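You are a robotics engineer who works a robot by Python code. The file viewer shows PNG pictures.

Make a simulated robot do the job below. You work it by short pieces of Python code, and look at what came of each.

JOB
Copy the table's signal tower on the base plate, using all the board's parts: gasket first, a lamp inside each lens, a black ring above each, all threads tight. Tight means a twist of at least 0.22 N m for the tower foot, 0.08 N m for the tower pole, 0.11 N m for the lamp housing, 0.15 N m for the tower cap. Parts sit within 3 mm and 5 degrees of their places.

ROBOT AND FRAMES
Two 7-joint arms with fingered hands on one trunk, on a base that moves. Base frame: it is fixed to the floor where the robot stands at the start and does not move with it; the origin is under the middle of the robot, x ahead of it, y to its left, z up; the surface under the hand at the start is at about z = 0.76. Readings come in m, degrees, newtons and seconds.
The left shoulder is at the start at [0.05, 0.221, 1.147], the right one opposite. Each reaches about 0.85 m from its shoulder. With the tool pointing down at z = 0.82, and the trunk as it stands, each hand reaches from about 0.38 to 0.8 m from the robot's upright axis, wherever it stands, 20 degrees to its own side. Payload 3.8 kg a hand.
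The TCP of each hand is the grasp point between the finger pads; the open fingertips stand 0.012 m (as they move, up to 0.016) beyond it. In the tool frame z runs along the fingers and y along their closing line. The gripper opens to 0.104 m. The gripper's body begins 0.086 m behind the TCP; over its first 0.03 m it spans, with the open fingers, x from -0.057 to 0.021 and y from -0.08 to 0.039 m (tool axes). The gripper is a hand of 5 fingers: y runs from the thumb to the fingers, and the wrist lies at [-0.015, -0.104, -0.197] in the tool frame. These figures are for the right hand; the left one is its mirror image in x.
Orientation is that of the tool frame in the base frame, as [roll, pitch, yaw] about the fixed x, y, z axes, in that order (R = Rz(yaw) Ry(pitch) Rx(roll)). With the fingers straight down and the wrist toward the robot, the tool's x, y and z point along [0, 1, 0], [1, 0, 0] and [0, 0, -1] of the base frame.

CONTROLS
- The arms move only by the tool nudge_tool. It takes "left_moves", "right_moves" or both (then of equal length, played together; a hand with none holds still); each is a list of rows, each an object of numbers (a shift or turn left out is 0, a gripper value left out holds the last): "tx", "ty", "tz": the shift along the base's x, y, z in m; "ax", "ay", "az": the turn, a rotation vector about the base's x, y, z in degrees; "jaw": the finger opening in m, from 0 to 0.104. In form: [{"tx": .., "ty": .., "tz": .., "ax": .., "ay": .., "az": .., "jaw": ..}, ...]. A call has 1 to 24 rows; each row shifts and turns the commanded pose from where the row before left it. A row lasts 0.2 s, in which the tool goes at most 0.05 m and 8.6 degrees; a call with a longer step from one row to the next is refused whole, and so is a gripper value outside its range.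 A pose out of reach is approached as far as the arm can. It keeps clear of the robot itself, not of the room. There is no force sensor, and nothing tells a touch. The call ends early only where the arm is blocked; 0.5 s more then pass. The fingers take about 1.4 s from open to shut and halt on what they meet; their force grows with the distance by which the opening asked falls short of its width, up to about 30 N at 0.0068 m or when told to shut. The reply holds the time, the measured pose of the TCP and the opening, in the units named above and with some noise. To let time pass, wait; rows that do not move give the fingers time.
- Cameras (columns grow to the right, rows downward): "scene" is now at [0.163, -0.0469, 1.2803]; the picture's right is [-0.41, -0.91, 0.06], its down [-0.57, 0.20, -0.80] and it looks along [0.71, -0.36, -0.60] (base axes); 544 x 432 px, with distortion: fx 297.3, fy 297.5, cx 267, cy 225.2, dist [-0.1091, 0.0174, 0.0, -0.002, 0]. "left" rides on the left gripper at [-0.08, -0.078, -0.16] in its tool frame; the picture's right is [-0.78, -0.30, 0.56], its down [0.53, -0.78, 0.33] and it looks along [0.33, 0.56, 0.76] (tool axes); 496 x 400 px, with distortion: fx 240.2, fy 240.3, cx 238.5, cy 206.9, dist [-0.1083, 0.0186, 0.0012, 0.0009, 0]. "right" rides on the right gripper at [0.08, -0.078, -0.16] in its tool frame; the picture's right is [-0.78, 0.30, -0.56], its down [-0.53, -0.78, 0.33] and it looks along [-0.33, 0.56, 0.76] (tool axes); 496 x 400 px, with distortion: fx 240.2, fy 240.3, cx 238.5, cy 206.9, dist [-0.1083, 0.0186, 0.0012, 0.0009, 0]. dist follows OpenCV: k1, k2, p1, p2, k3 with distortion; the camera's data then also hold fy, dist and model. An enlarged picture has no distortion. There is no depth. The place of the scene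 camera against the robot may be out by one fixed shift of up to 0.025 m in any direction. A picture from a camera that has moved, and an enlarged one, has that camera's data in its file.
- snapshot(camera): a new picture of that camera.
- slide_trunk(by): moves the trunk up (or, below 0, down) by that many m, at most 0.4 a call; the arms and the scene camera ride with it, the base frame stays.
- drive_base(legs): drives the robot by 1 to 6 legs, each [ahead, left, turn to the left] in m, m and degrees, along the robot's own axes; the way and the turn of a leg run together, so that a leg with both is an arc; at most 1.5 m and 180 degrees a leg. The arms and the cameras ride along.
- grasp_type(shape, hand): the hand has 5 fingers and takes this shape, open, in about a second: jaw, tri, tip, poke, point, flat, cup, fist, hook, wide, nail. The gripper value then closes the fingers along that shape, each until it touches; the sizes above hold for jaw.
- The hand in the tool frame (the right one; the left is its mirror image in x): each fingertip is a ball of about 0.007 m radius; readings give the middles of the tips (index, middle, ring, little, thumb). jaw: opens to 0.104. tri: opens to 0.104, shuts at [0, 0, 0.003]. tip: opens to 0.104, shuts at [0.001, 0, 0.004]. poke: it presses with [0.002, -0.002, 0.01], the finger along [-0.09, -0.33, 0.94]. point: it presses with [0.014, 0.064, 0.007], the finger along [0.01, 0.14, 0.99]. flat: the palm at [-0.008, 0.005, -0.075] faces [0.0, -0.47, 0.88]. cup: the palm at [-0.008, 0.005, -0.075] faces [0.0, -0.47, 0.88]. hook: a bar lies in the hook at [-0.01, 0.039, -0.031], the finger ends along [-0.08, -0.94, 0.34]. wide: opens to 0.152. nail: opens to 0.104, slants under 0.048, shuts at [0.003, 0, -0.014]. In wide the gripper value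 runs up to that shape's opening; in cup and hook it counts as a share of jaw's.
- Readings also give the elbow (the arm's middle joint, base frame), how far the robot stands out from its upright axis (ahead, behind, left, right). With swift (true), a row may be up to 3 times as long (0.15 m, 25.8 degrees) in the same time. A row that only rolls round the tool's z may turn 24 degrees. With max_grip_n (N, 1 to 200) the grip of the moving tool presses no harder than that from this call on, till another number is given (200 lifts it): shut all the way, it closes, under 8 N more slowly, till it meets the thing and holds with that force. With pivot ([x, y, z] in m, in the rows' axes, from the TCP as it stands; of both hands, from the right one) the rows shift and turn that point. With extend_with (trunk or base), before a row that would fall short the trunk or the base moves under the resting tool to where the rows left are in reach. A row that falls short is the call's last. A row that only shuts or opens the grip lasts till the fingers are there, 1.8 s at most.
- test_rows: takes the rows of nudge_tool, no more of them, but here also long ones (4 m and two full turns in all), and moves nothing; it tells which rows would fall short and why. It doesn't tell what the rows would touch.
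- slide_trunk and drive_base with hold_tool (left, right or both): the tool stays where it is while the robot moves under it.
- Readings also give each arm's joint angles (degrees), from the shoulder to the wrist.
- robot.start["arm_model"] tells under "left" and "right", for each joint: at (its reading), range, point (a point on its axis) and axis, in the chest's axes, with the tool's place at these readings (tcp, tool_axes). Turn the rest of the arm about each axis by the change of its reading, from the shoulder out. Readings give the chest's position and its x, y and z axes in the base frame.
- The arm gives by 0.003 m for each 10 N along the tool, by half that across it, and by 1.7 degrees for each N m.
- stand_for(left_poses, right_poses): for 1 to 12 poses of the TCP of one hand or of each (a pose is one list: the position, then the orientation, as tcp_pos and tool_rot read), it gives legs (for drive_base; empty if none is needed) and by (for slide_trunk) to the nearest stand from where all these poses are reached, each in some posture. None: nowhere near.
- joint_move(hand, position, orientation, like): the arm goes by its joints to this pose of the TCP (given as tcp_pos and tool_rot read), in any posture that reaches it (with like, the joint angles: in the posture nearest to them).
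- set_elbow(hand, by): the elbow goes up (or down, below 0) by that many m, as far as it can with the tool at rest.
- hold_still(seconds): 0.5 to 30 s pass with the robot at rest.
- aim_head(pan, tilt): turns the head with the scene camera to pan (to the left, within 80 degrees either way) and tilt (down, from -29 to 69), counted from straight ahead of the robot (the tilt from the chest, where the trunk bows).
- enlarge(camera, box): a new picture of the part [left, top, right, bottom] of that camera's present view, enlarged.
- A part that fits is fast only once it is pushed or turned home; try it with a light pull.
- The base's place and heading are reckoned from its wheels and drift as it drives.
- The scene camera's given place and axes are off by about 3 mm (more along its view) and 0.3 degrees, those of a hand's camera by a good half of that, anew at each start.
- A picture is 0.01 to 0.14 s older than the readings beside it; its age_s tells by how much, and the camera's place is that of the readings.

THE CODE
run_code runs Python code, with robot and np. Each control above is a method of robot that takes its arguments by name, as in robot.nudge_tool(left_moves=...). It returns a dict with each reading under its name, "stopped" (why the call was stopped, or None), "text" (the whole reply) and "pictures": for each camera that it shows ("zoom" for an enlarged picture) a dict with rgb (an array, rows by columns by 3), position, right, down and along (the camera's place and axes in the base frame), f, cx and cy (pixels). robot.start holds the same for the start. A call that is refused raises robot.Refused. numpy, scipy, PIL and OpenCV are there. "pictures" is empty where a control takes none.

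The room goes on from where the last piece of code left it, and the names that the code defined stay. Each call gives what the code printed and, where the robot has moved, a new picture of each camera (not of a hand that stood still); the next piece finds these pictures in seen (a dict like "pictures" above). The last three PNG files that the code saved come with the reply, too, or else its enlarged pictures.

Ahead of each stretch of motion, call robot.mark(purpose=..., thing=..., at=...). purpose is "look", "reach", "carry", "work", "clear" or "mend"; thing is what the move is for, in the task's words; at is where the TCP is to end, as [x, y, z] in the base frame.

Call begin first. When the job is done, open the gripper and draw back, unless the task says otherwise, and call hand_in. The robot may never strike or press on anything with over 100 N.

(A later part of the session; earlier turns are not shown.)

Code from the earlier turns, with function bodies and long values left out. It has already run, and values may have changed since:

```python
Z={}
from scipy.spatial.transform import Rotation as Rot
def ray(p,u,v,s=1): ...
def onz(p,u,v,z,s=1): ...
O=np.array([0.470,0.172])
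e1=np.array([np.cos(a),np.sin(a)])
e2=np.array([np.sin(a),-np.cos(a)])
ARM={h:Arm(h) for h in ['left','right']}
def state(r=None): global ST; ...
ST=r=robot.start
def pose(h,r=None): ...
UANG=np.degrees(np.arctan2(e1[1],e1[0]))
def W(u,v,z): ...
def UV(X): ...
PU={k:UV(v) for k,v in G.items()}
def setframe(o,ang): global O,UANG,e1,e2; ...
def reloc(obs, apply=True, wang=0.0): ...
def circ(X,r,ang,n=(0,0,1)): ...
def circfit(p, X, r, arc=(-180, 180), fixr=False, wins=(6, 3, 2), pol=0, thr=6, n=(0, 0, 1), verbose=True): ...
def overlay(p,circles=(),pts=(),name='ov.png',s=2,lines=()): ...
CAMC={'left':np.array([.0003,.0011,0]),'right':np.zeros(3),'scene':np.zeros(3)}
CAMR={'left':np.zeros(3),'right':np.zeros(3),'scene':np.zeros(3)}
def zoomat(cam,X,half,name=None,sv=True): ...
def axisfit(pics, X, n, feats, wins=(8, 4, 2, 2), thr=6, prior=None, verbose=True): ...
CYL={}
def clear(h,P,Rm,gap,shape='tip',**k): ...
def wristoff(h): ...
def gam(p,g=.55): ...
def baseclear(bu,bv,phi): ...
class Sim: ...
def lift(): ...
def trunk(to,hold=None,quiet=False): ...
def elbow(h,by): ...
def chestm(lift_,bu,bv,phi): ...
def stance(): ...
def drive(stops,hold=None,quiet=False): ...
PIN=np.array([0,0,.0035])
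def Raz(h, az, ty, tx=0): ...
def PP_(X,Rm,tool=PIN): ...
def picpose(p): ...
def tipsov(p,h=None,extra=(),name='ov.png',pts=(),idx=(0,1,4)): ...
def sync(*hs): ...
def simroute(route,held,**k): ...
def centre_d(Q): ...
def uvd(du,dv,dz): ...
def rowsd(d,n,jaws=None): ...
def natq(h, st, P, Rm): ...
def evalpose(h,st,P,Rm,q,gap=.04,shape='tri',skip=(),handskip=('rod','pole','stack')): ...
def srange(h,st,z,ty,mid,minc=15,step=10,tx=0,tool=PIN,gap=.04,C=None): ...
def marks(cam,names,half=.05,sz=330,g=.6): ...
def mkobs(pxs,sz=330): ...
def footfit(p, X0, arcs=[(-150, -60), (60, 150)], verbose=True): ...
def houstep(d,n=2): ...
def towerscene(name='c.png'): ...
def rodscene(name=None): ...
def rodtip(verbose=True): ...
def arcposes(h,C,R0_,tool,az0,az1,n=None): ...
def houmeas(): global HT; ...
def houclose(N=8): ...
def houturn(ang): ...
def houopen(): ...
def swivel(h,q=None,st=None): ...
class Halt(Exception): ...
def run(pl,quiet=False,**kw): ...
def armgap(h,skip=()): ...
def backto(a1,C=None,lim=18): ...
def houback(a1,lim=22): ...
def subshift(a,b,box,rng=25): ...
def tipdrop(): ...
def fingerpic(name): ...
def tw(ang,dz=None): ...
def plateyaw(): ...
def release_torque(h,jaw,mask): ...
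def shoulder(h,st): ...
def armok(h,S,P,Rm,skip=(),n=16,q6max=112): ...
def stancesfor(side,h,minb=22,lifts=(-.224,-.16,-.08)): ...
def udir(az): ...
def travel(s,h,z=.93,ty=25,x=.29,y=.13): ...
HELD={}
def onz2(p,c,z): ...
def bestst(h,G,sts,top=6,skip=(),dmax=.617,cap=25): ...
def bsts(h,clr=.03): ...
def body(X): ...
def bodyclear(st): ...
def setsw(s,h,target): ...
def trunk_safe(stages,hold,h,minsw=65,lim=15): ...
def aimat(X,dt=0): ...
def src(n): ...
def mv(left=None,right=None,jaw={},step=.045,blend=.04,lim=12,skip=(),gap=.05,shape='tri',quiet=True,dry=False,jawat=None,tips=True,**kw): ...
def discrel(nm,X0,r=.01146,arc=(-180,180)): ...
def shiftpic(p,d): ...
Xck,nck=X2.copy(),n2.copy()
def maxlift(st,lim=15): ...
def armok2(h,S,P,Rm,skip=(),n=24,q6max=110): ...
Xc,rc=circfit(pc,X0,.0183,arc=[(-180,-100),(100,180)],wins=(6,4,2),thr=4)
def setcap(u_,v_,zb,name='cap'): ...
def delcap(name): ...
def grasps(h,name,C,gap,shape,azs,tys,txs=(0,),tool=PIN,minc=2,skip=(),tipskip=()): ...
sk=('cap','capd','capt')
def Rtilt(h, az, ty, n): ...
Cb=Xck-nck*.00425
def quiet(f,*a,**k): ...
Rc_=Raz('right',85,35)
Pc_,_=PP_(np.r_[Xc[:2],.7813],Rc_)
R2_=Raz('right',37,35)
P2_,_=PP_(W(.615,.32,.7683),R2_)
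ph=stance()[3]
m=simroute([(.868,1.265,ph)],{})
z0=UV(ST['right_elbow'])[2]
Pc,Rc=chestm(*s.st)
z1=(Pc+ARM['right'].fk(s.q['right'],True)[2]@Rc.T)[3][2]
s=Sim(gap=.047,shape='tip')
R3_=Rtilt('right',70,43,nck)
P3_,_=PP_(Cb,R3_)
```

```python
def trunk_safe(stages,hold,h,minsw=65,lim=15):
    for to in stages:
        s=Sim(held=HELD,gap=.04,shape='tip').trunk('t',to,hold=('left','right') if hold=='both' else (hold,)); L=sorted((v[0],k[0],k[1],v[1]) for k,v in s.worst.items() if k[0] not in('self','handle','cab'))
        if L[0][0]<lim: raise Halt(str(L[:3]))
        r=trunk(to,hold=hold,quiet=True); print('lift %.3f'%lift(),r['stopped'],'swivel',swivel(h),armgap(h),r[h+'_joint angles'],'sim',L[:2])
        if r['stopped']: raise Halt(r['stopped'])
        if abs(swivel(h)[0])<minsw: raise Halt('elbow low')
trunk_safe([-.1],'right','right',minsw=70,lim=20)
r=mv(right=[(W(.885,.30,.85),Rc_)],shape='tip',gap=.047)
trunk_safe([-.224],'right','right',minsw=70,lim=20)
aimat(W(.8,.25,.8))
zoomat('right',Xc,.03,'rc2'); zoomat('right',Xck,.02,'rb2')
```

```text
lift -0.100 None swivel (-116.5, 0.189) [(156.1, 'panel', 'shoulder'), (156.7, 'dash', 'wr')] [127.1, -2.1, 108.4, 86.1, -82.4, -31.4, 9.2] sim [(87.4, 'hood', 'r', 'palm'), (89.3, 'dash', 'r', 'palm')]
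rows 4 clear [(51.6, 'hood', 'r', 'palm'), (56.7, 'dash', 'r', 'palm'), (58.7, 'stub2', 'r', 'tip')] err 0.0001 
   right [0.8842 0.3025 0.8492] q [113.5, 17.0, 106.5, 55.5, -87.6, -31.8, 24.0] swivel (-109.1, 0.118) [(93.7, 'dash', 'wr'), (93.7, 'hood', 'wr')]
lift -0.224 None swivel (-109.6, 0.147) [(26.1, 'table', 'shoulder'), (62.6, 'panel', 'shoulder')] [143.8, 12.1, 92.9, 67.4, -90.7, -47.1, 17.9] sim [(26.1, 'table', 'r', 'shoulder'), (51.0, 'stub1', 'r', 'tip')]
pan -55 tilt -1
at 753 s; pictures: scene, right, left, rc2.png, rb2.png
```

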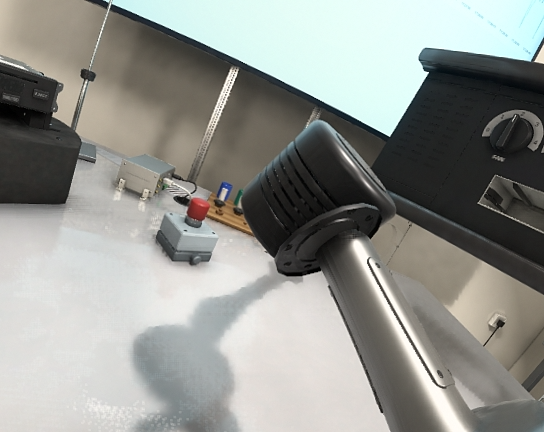

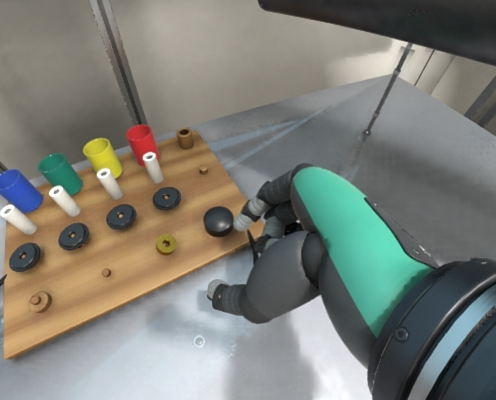

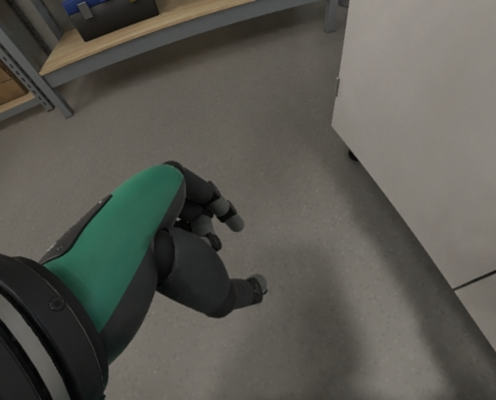

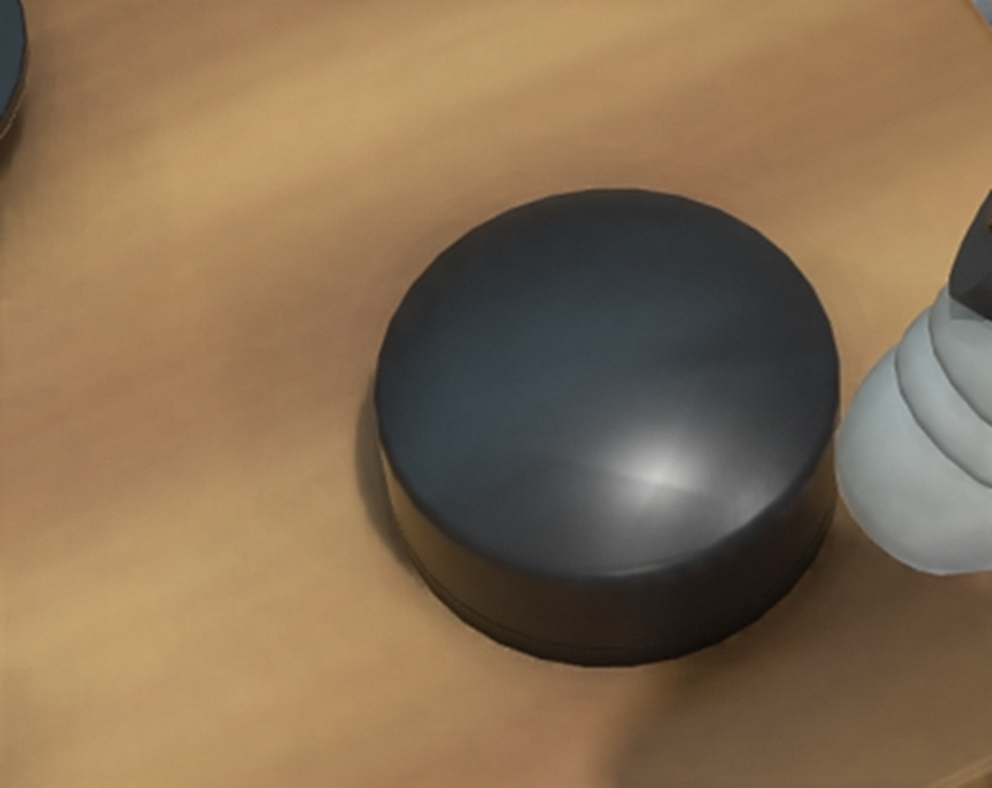

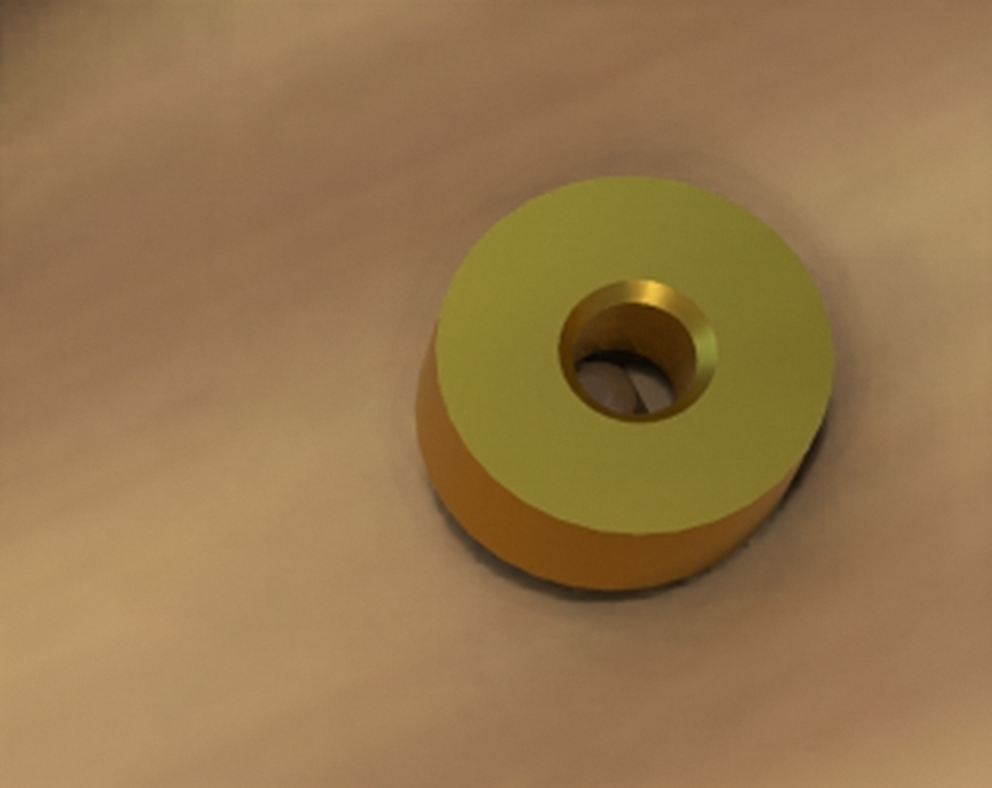

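```python
pc=gam('rc2'); X0=onz(pc,607,385,.7875,2); Xct,rc=circfit(pc,X0,.0178,arc=[(-130,-70),(70,130)],wins=(8,4,2),thr=4)
Xcb,rcb=circfit(pc,np.r_[Xct[:2],.7732],.0183,arc=(-70,70),wins=(8,4,2),thr=3)
o,dr=ray(Z['rb2'],636,353,2); X0=o+dr*((Xck-o)@dr)
FB=[(0,.01146,(-180,180)),(-.0085,.01146,(-70,70))]
Xk,nk=axisfit(['rb2'],X0,nck,FB,wins=(10,6,3,2),prior=([.01,.01,.01],20))
o,dr=ray(Z['rb1'],293,187,1); X0=o+dr*((Xk-o)@dr)
Xk1,nk1=axisfit(['rb1'],X0,nk,FB,wins=(10,6,3,2),prior=([.01,.01,.01],20))
overlay(pc,circles=[(Xct,rc),(Xcb,rcb)])
P_,R_=pose('right'); p=zoomat('right',P_,.05,'rt',sv=False); P_,R_=picpose(p); T=P_+np.array(ST['right_fingertips'])@R_.T; print(ST['right_fingertips'])
overlay(p,circles=[(T[i],.007,(T[i]-p['position'])/np.linalg.norm(T[i]-p['position'])) for i in (0,4)],name='ov2.png'); print(CAMC,CAMR)
```

```text
circle [0.903  0.2306 0.7875] dia 35.89 n 28 mad 0.02
circle [0.9032 0.2299 0.7732] dia 36.30 n 35 mad 0.02
axisfit [0.8376 0.232  0.7845] tilt(u,v) deg [20.  10.6] n 96 mad px 0.23
axisfit [0.8362 0.2312 0.7844] tilt(u,v) deg [20.1 10.3] n 98 mad px 0.21
[[0.0001, 0.03, 0.0037], [-0.0086, -0.0049, -0.0463], [-0.0256, -0.0072, -0.0551], [-0.0358, -0.0077, -0.0617], [0.0002, -0.0306, 0.0024]]
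{'left': array([0.0003, 0.0011, 0.    ]), 'right': array([ 0.002 , -0.0007,  0.    ]), 'scene': array([0., 0., 0.])} {'left': array([0., 0., 0.]), 'right': array([0., 0., 0.]), 'scene': array([0., 0., 0.])}
at 753 s; pictures: ov.png, ov2.png
```

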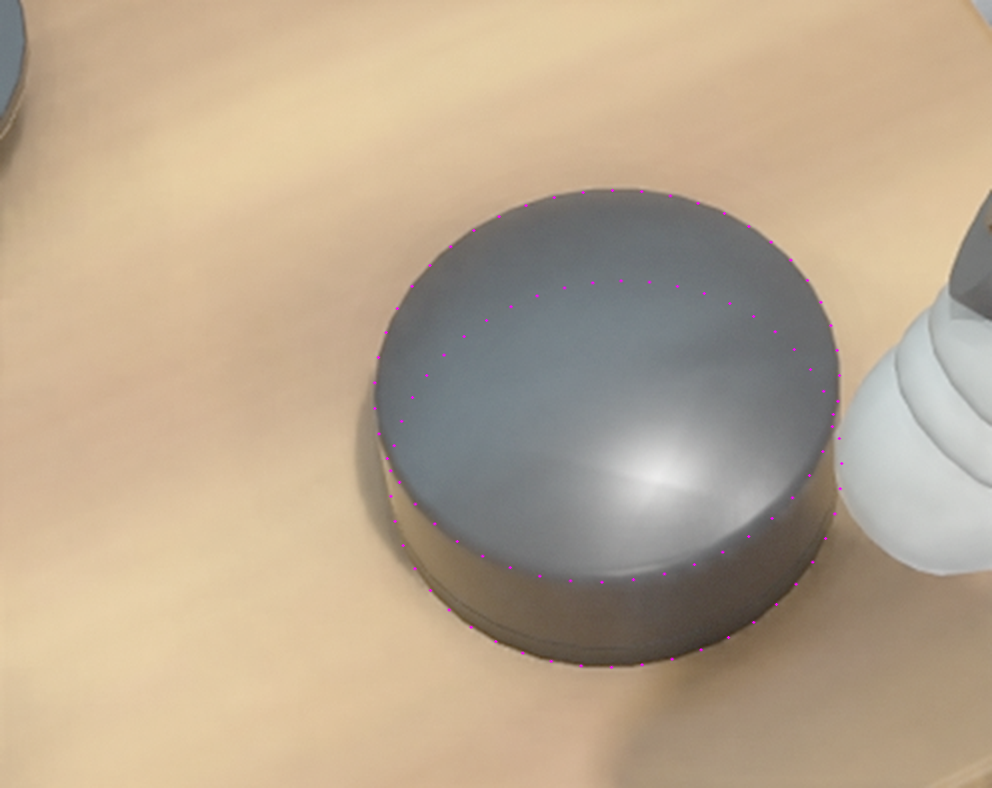

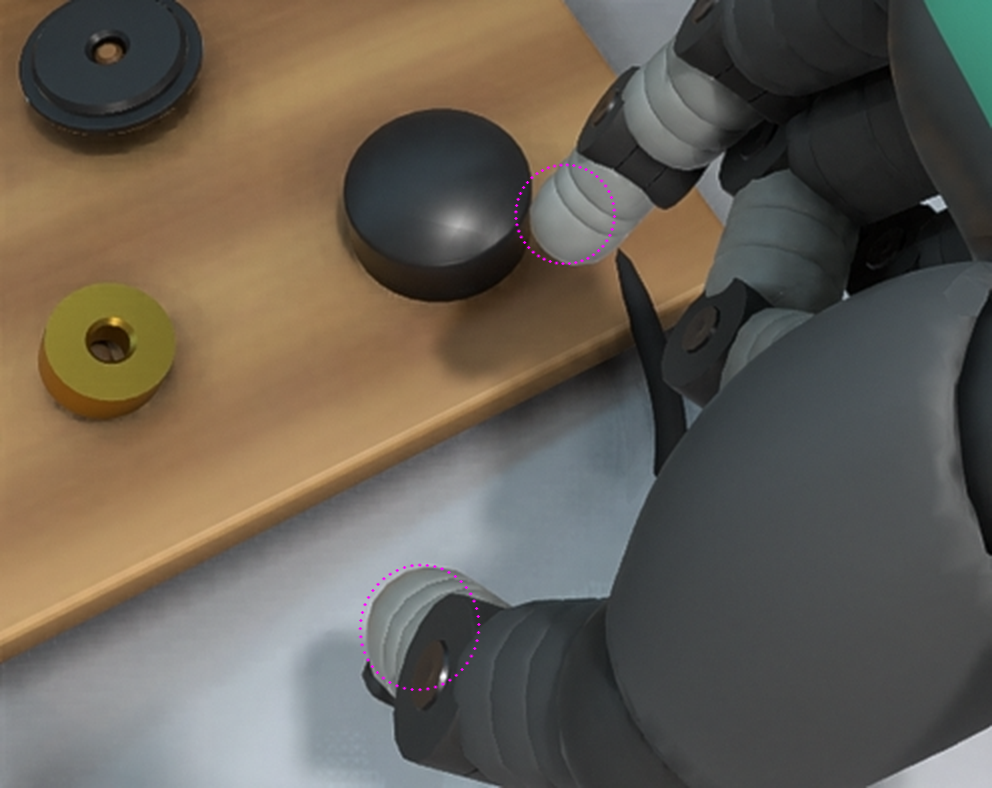

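```python
CAMC['right']=np.array([.001,-.0007,0.])
pc=gam(zoomat('right',Xcb,.03,'rc2',sv=False)); Xcb,rcb=circfit(pc,np.r_[Xcb[:2],.7722],.01825,arc=(-70,70),wins=(10,4,2),thr=3)
dU=UV(Xcb)[:2]-[.8967,.2258]; setframe(O+e1*dU[0]+e2*dU[1],UANG); Xk=Xk; print(np.round(stance(),3),UV(Xk))
sync('right'); Pc_,_=PP_(np.r_[Xcb[:2],.7805],Rc_)
print(np.linalg.norm(Pc_+Rc_@wristoff('right')-shoulder('right',stance())),clear('right',Pc_,Rc_,.047,'tip',tipskip=('board','cap'),top=4))
r=mv(right=[(Pc_+uvd(0,.02,.045),Rc_),(Pc_+uvd(0,.003,.022),Rc_)],shape='tip',gap=.047,jaw={'right':.049},lim=5,blend=.02)
pc=gam(zoomat('right',Xcb+[0,0,.01],.04,'rc3')); X3,r3=circfit(pc,Xcb,.01825,arc=(-70,70),wins=(10,4,2),thr=3); X4,r4=circfit(pc,np.r_[X3[:2],.7865],.0178,arc=[(-130,-70),(70,130)],wins=(8,4,2),thr=4)
```

```text
circle [0.9026 0.2289 0.7722] dia 36.45 n 35 mad 0.02
[  -0.224    0.86     1.261 -139.286] [0.8317 0.229  0.7845]
0.6083559212765728 [(4.1, 'cap', 'middle'), (5.9, 'capd', 'middle'), (6.8, 'stub3', 'ring'), (10.7, 'capt', 'middle')]
rows 2 clear [(11.2, 'cap', 'r', 'tip'), (12.7, 'capd', 'r', 'tip'), (16.9, 'capt', 'r', 'tip')] err 0.0001 
   right [0.896  0.2287 0.8074] q [134.1, 32.6, 91.2, 34.0, -92.9, -46.6, 35.1] swivel (-101.4, 0.062) [(24.8, 'table', 'shoulder'), (50.2, 'hood', 'wr')]
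circle [0.8961 0.2251 0.7722] dia 36.99 n 18 mad 0.08
circle [0.8953 0.2244 0.7865] dia 35.95 n 30 mad 0.03
at 754 s; pictures: scene, right, rc3.png
```

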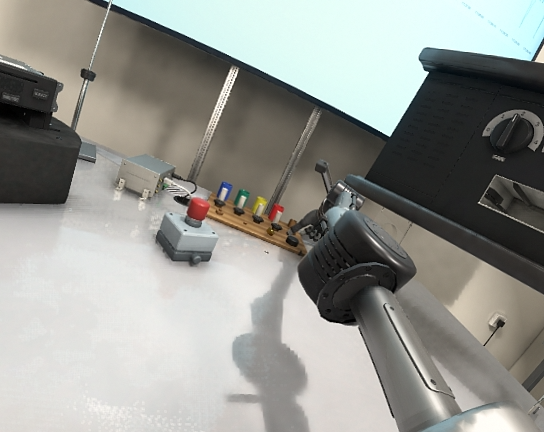

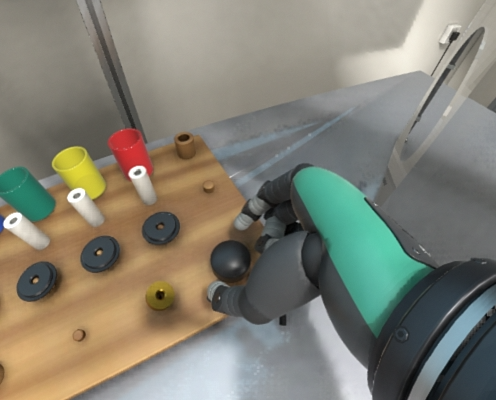

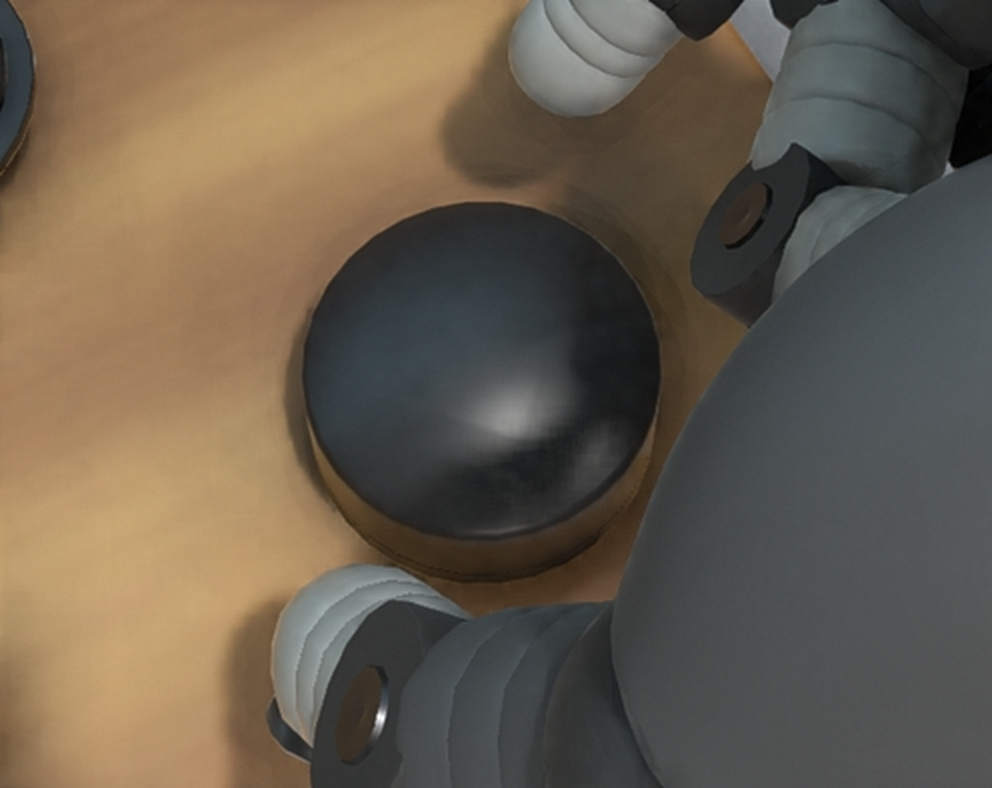

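```python
P_,R_=picpose('rc3'); ST['right_tcp_pos']=P_.tolist(); ST['right_tool_rot']=Rot.from_matrix(R_).as_euler('xyz',degrees=True).tolist()
Xm=(X3+X4)/2; Pc_,_=PP_(np.r_[Xm[:2],.7800],Rc_)
r=mv(right=[(Pc_+[0,0,.008],Rc_),(Pc_,Rc_)],shape='tip',gap=.049,lim=1,tips=False,step=.012,blend=.005)
r=robot.nudge_tool(right_moves=[dict(jaw=0.),dict(),dict()],max_grip_n=6); state(r); print(r['time'],r['right_finger_gap'],r['right_fingertips'],r['stopped'])
pc=gam(zoomat('right',Xm,.04,'rc4')); X4b,r4=circfit(pc,X4,.0178,arc=[(-150,-60),(60,150)],wins=(8,4,2),thr=4); P_,R_=picpose('rc4'); print('pinch rel',(UV(P_+R_@PIN)-UV(X4b))*1000)
```

```text
rows 3 clear [(3.0, 'cap', 'r', 'middle'), (4.6, 'capd', 'r', 'middle'), (6.3, 'stub3', 'r', 'ring')] err 0.0002 
   right [0.8981 0.2281 0.7822] q [131.3, 31.8, 93.2, 36.7, -90.4, -44.1, 33.2] swivel (-101.1, 0.069) [(24.8, 'table', 'shoulder'), (54.5, 'hood', 'wr')]
756.3 0.0271 [[0.0008, 0.0221, 0.0047], [-0.0086, -0.0049, -0.0463], [-0.0256, -0.0072, -0.0551], [-0.0358, -0.0077, -0.0617], [0.0008, -0.0265, 0.0035]] None
circle [0.895  0.2248 0.7865] dia 35.94 n 17 mad 0.09
pinch rel [ 2.8447  2.6259 -6.6449]
at 756 s; pictures: scene, right, rc4.png
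```

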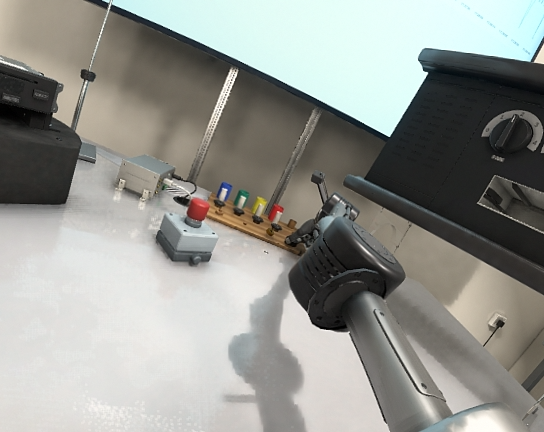

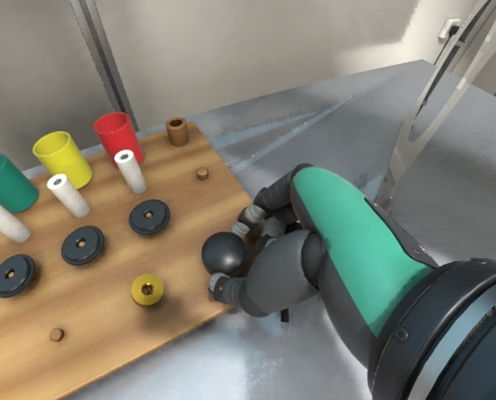

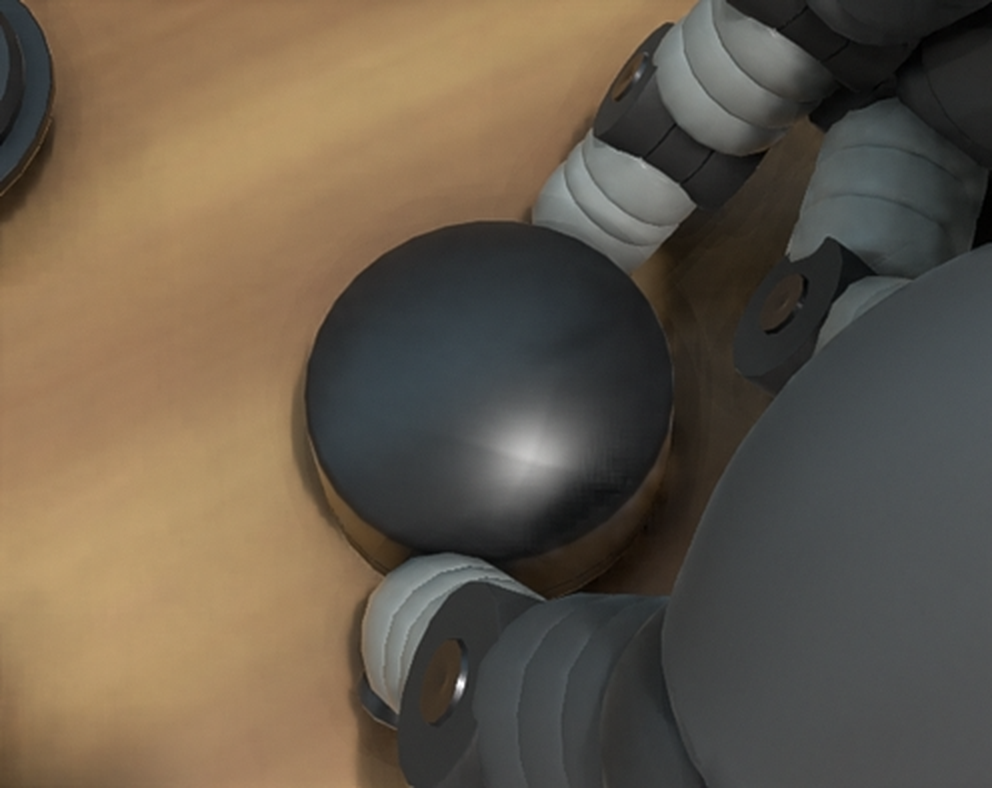

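```python
robot.mark(purpose='carry',thing='tower cap (to a spot in reach of the tower end)',at=P2_.tolist())
P0c,R0c=picpose('rc4'); CAP_T=R0c.T@(X4b-P0c); CAP_N=R0c.T@[0,0,1]
r=run(dict(right_moves=rowsd(np.array([0,0,.009]),3)+rowsd(np.array([0,0,.012]),2)),quiet=True); print(r['time'],r['right_finger_gap'],r['right_fingertips'])
pc=gam(zoomat('right',Xm+[0,0,.02],.04,'rc5',sv=False)); P_,R_=picpose('rc5'); overlay(pc,circles=[(P_+R_@CAP_T,.0179,R_@CAP_N),(P_+R_@(CAP_T-CAP_N*.0143),.01825,R_@CAP_N)])
```

```text
757.8 0.0331 [[-0.0002, 0.0209, 0.0047], [-0.0092, -0.0045, -0.0538], [-0.0263, -0.006, -0.0617], [-0.0358, -0.0065, -0.0666], [0.0015, -0.025, 0.0026]]
at 758 s; pictures: scene, right, ov.png
```

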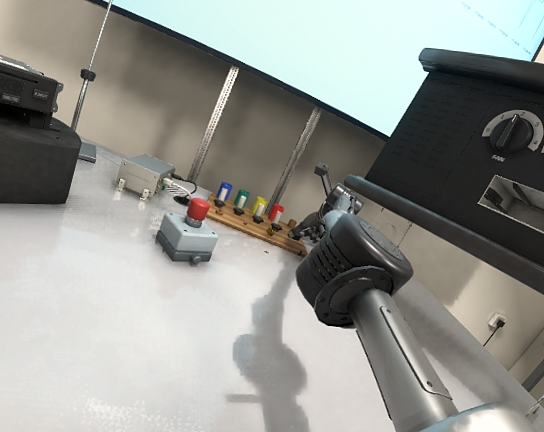

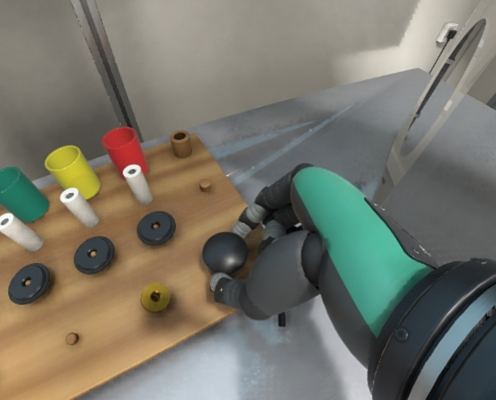

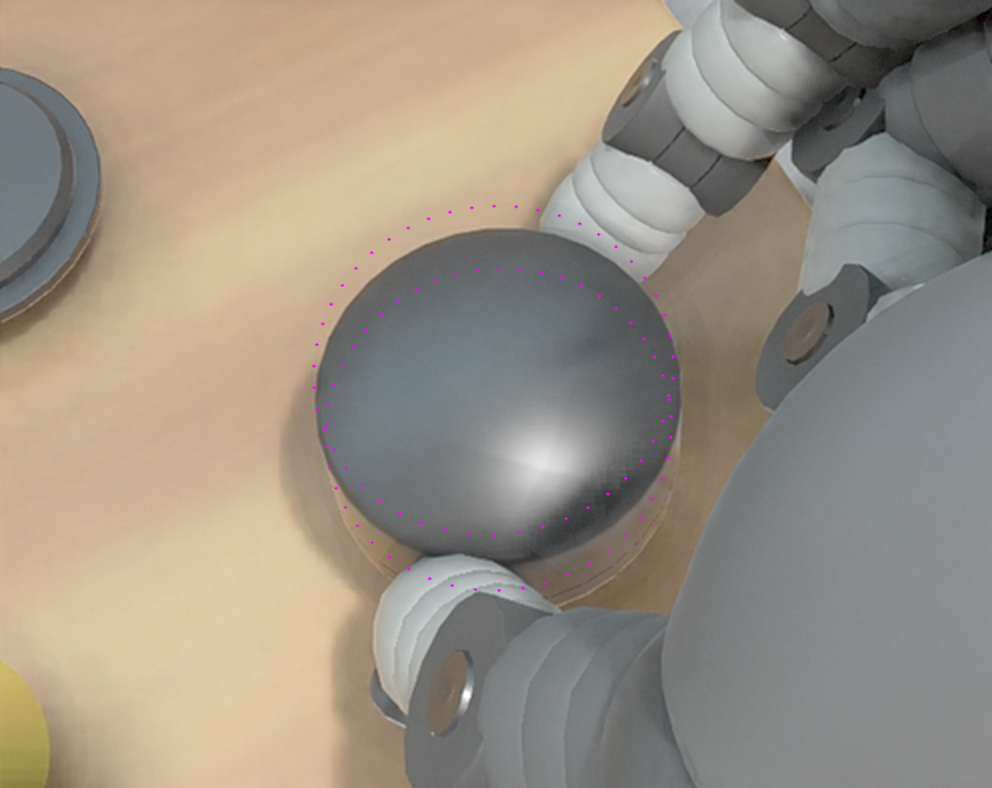

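```python
o,dr=ray(pc,498,394,2); X0=P_+R_@CAP_T; X0=o+dr*((X0-o)@dr)
FC=[(0,.01795,[(-180,-20),(20,130),(175,180)]),(-.0143,.01825,[(-70,-25),(15,65)])]
Xh,nh=axisfit([pc],X0,[0,0,1],FC,wins=(6,4,2,2),thr=3,prior=([.003,.003,.003],10))
overlay(pc,circles=[(Xh,.01795,nh),(Xh-nh*.0143,.01825,nh)])
CAP_T=R_.T@(Xh-P_); CAP_N=R_.T@nh; print(CAP_T*1000,CAP_N)
delcap('cap')
def sph(T,N,hs,r):
    return np.array([T+N*h for h in hs]),np.array([r]*len(hs))
def ringpts(T,N,r,hs,rr=.003,n=10):
    pts=np.vstack([circ(T+N*h,r-rr,np.linspace(0,2*np.pi,n,endpoint=False),N) for h in hs]); return pts,np.full(len(pts),rr)
HELD['right']=ringpts(CAP_T,CAP_N,.0183,(-.0113,-.003))
sync('right'); P_,R_=pose('right')
R2_=Raz('right',37,35); P2_=W(.615,.32,.7595+.0143)-R2_@CAP_T
r=mv(right=[(P_+uvd(0,.012,.018),Rc_),(W(.77,.29,.83),Raz('right',66,35)),(P2_+uvd(.02,0,.045),R2_),(P2_+[0,0,.022],R2_)],shape='tip',gap=.036,lim=10,blend=.03)
print(r['right_finger_gap'])
```

```text
axisfit [0.8941 0.2275 0.8051] tilt(u,v) deg [-1.3  0.3] n 74 mad px 0.21
[ 6.1349 -3.0498 -1.0648] [ 0.5821 -0.0186 -0.8129]
rows 10 clear [(20.9, 'table', 'r', 'tip'), (21.5, 'cpeg', 'r', 'held'), (23.2, 'board', 'r', 'tip')] err 0.0002 
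   right [0.6194 0.3164 0.7916] q [137.2, 15.2, 109.6, 41.0, -79.0, -54.7, -8.2] swivel (-117.8, 0.08) [(24.8, 'table', 'shoulder'), (65.4, 'estopb', 'fore')]
0.033
at 760 s; pictures: scene, right, ov.png
```

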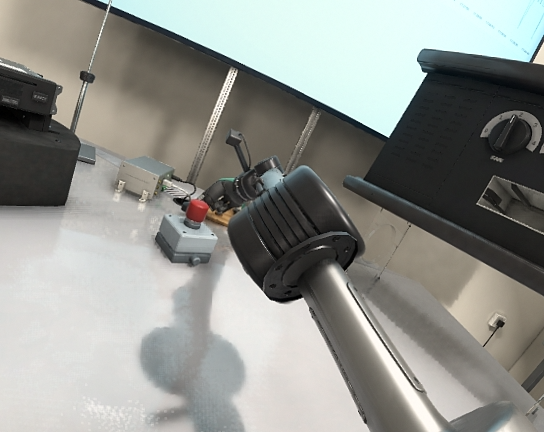

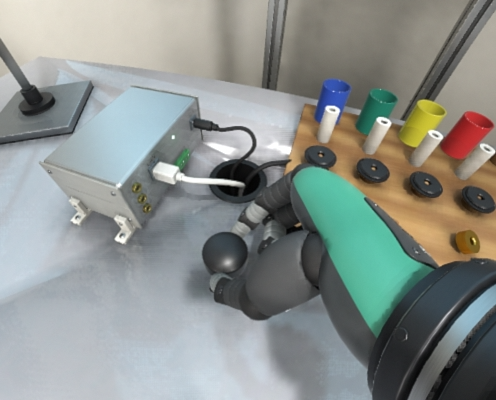

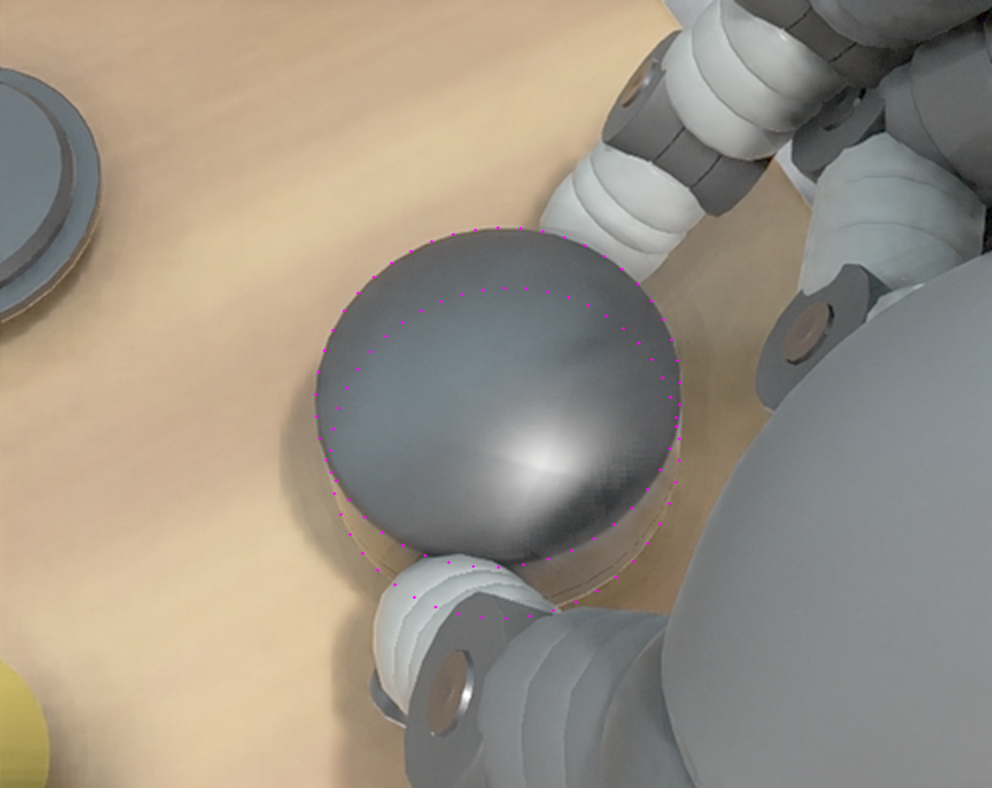

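```python
sync('right'); P_,R_=pose('right'); Pd=P2_+[0,0,-.0008]
r=run(dict(right_moves=rowsd((Pd-P_)*.7,2)+rowsd((Pd-P_)*.3,2)),quiet=True); print(UV(r['right_tcp_pos']),UV(Pd),r['right_finger_gap'])
pc=gam(zoomat('right',W(.615,.32,.77),.04,'rc6',sv=False)); P_,R_=picpose('rc6'); Xh,nh=axisfit([pc],P_+R_@CAP_T,[0,0,1],FC,wins=(6,4,2,2),thr=3,prior=([.003,.003,.003],10)); print(R_.T@(Xh-P_)*1000)
overlay(pc,circles=[(Xh,.01795,nh),(Xh-nh*.0143,.01825,nh)])
```

```text
[0.6206 0.3149 0.7726] [0.6193 0.3167 0.7686] 0.033
axisfit [0.6153 0.3197 0.776 ] tilt(u,v) deg [0.1 1.5] n 75 mad px 0.25
[ 6.4906 -3.1599 -0.8811]
at 761 s; pictures: scene, right, ov.png
```

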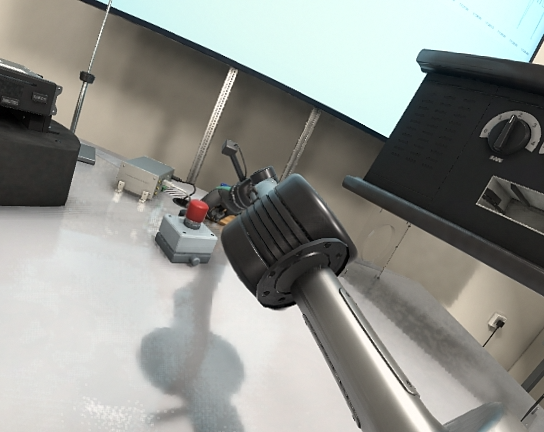

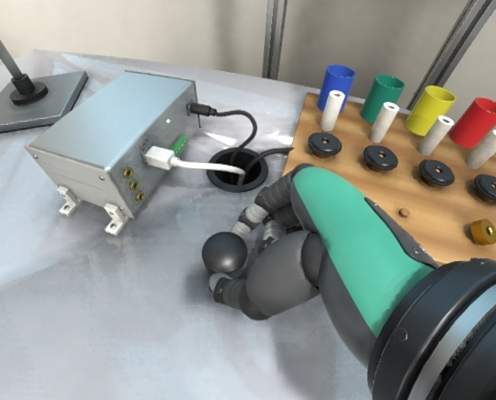

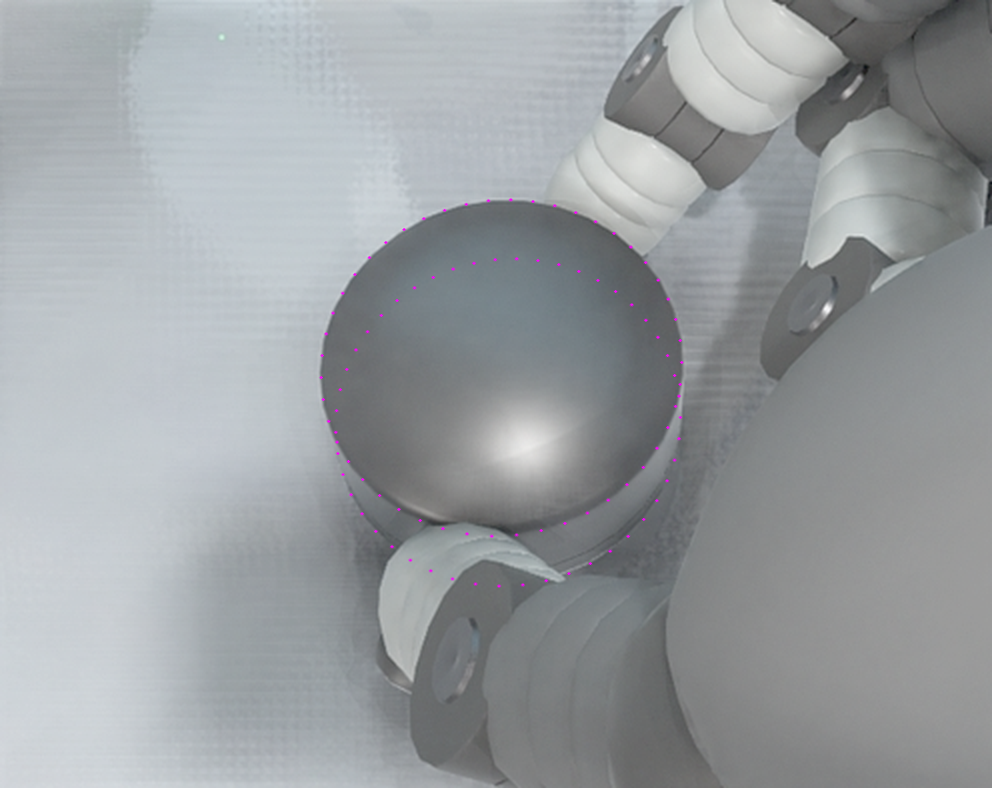

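```python
robot.mark(purpose='clear',thing='tower cap',at=(P2_+[0,0,.04]).tolist())
r=run(dict(right_moves=[dict(tz=.002,jaw=.05),dict(jaw=.05),dict(jaw=.05),dict(tz=.012),dict(tz=.022)]),quiet=True); HELD.pop('right',None); print(r['right_finger_gap'])
pc=gam(zoomat('right',W(.615,.32,.77),.04,'rc7')); Xh,nh=axisfit([pc],Xh,[0,0,1],FC,wins=(10,6,4,2),thr=3,prior=([.003,.003,.003],10))
setcap(*UV(Xh)[:2],.7605); PU['cap']=np.r_[UV(Xh)[:2],.781]; CAPU=UV(Xh)
CYL['brass']=(*UV(Xk-nk*.00425)[:2],.013,.772,.7895)
Cb=Xk-nk*.00425; R3_=Rtilt('right',70,43,nk); P3_,_=PP_(Cb,R3_)
robot.mark(purpose='reach',thing='brass disc',at=P3_.tolist())
sync('right'); P_,R_=pose('right')
r=mv(right=[(P_+uvd(.03,0,.02),R2_),(W(.76,.275,.835),Raz('right',60,40)),(P3_+uvd(0,.004,.03),R3_)],shape='tip',gap=.05,jaw={'right':.036},lim=8,blend=.03)
zoomat('right',Xk+[0,0,.005],.035,'rb3')
```

```text
0.0506
axisfit [0.6156 0.3205 0.7761] tilt(u,v) deg [0.9 0.9] n 60 mad px 0.13
rows 8 clear [(17.7, 'brass', 'r', 'tip'), (21.5, 'ring4', 'r', 'tip'), (22.2, 'capd', 'r', 'tip')] err 0.0001 
   right [0.8335 0.2341 0.8143] q [136.7, 29.3, 99.6, 39.4, -81.1, -45.8, 17.5] swivel (-111.0, 0.076) [(24.8, 'table', 'shoulder'), (64.1, 'hood', 'wr')]
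at 765 s; pictures: scene, right, rc7.png, rb3.png
```

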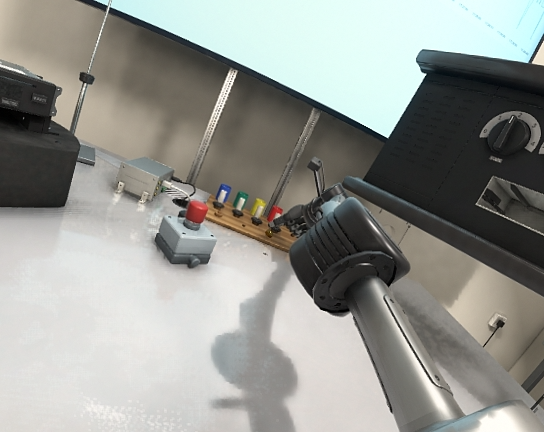

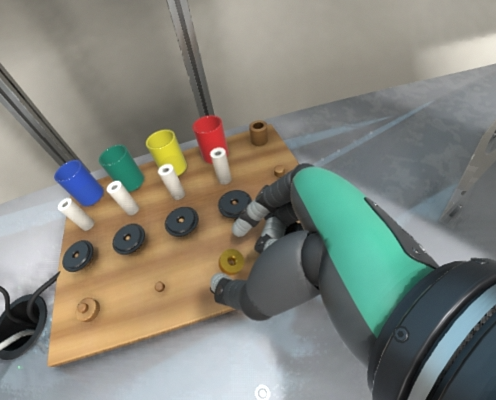

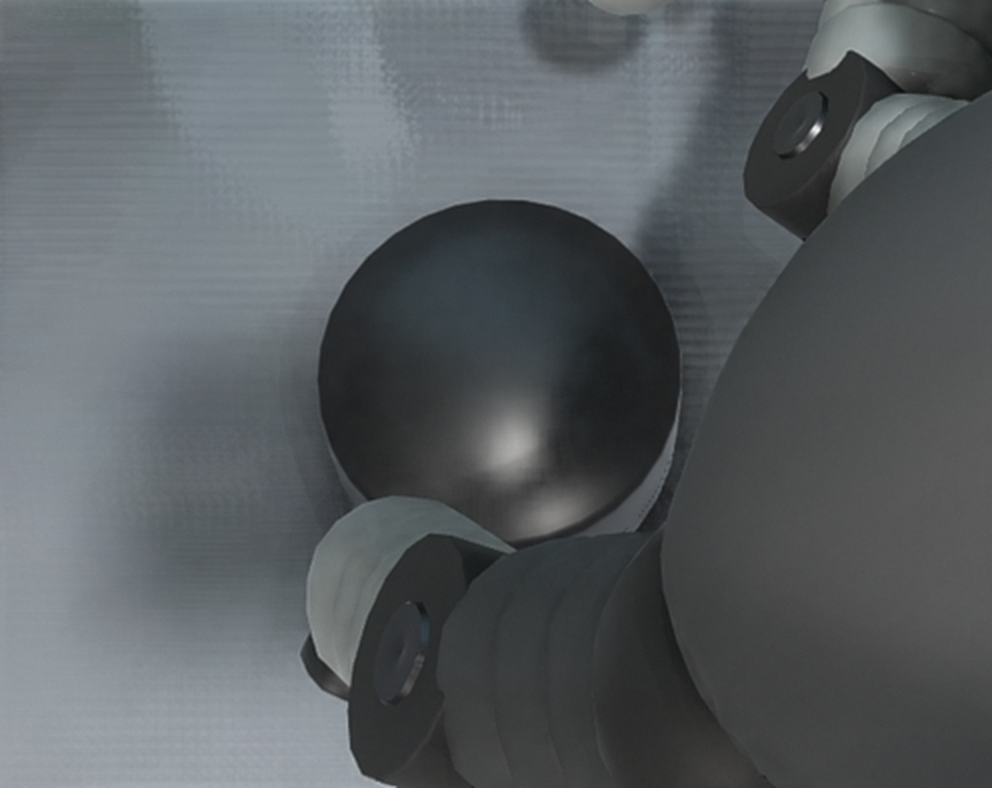

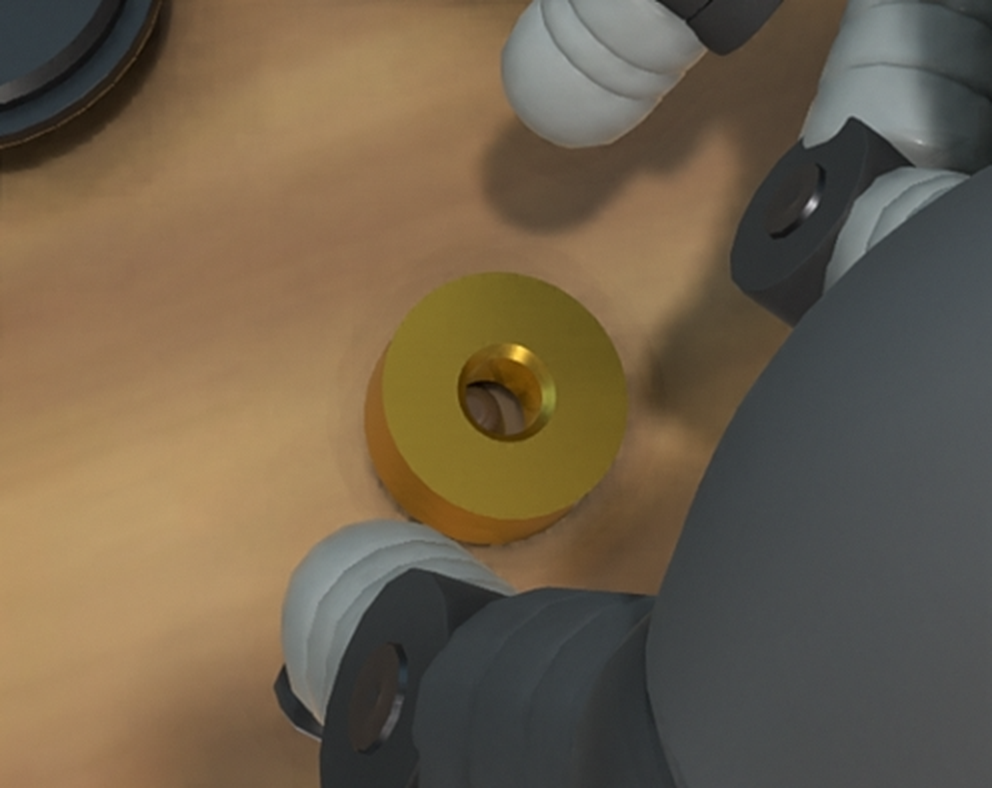

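```python
def usepic(h,nm):
    P_,R_=picpose(nm); ST[h+'_tcp_pos']=P_.tolist(); ST[h+'_tool_rot']=Rot.from_matrix(R_).as_euler('xyz',degrees=True).tolist(); return P_,R_
o,dr=ray(Z['rb3'],505,395,2); X0=o+dr*((Xk-o)@dr); FB=[(0,.01146,(-180,180)),(-.0085,.01146,(-60,60))]
Xk,nk=axisfit(['rb3'],X0,nk,FB,wins=(8,5,3,2),prior=([.005,.005,.005],20)); usepic('right','rb3')
Cb=Xk-nk*.0048; R3_=Rtilt('right',70,43,nk); P3_,_=PP_(Cb,R3_,tool=np.array([.0003,0,.0035]))
r=mv(right=[(P3_+[0,0,.01],R3_),(P3_,R3_)],shape='tip',gap=.036,lim=0,tips=False,step=.012,blend=.005)
zoomat('right',Xk,.035,'rb4',sv=False); Xk4,nk4=axisfit(['rb4'],Xk,nk,FB,wins=(8,5,3,2),prior=([.005,.005,.005],20)); P_,R_=picpose('rb4')
print('disc centre in tool',R_.T@(Xk4-nk4*.00425-P_)*1000,'axis',R_.T@nk4,ST['right_fingertips'])
tipsov('rb4',extra=[(Xk4,.01146,nk4),(Xk4-nk4*.0085,.01146,nk4)],idx=(0,4))
```

```text
axisfit [0.8316 0.2272 0.7839] tilt(u,v) deg [19.7 10.4] n 91 mad px 0.11
rows 4 clear [(2.8, 'cpeg', 'r', 'little'), (8.3, 'ring4', 'r', 'index')] err 0.0002 
   right [0.8322 0.2264 0.7837] q [134.8, 30.8, 104.7, 37.8, -82.4, -42.0, 16.9] swivel (-114.5, 0.072) [(24.8, 'table', 'shoulder'), (66.4, 'panel', 'shoulder')]
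axisfit [0.8311 0.227  0.7834] tilt(u,v) deg [19.7 10.3] n 94 mad px 0.13
disc centre in tool [ 0.2086 -0.5312  4.187 ] axis [ 0.3535  0.002  -0.9354] [[-0.0001, 0.0248, 0.0031], [-0.0082, -0.0043, -0.0465], [-0.0252, -0.0072, -0.0555], [-0.0363, -0.0081, -0.0621], [0.0006, -0.0263, 0.0024]]
at 766 s; pictures: scene, right, ov.png
```

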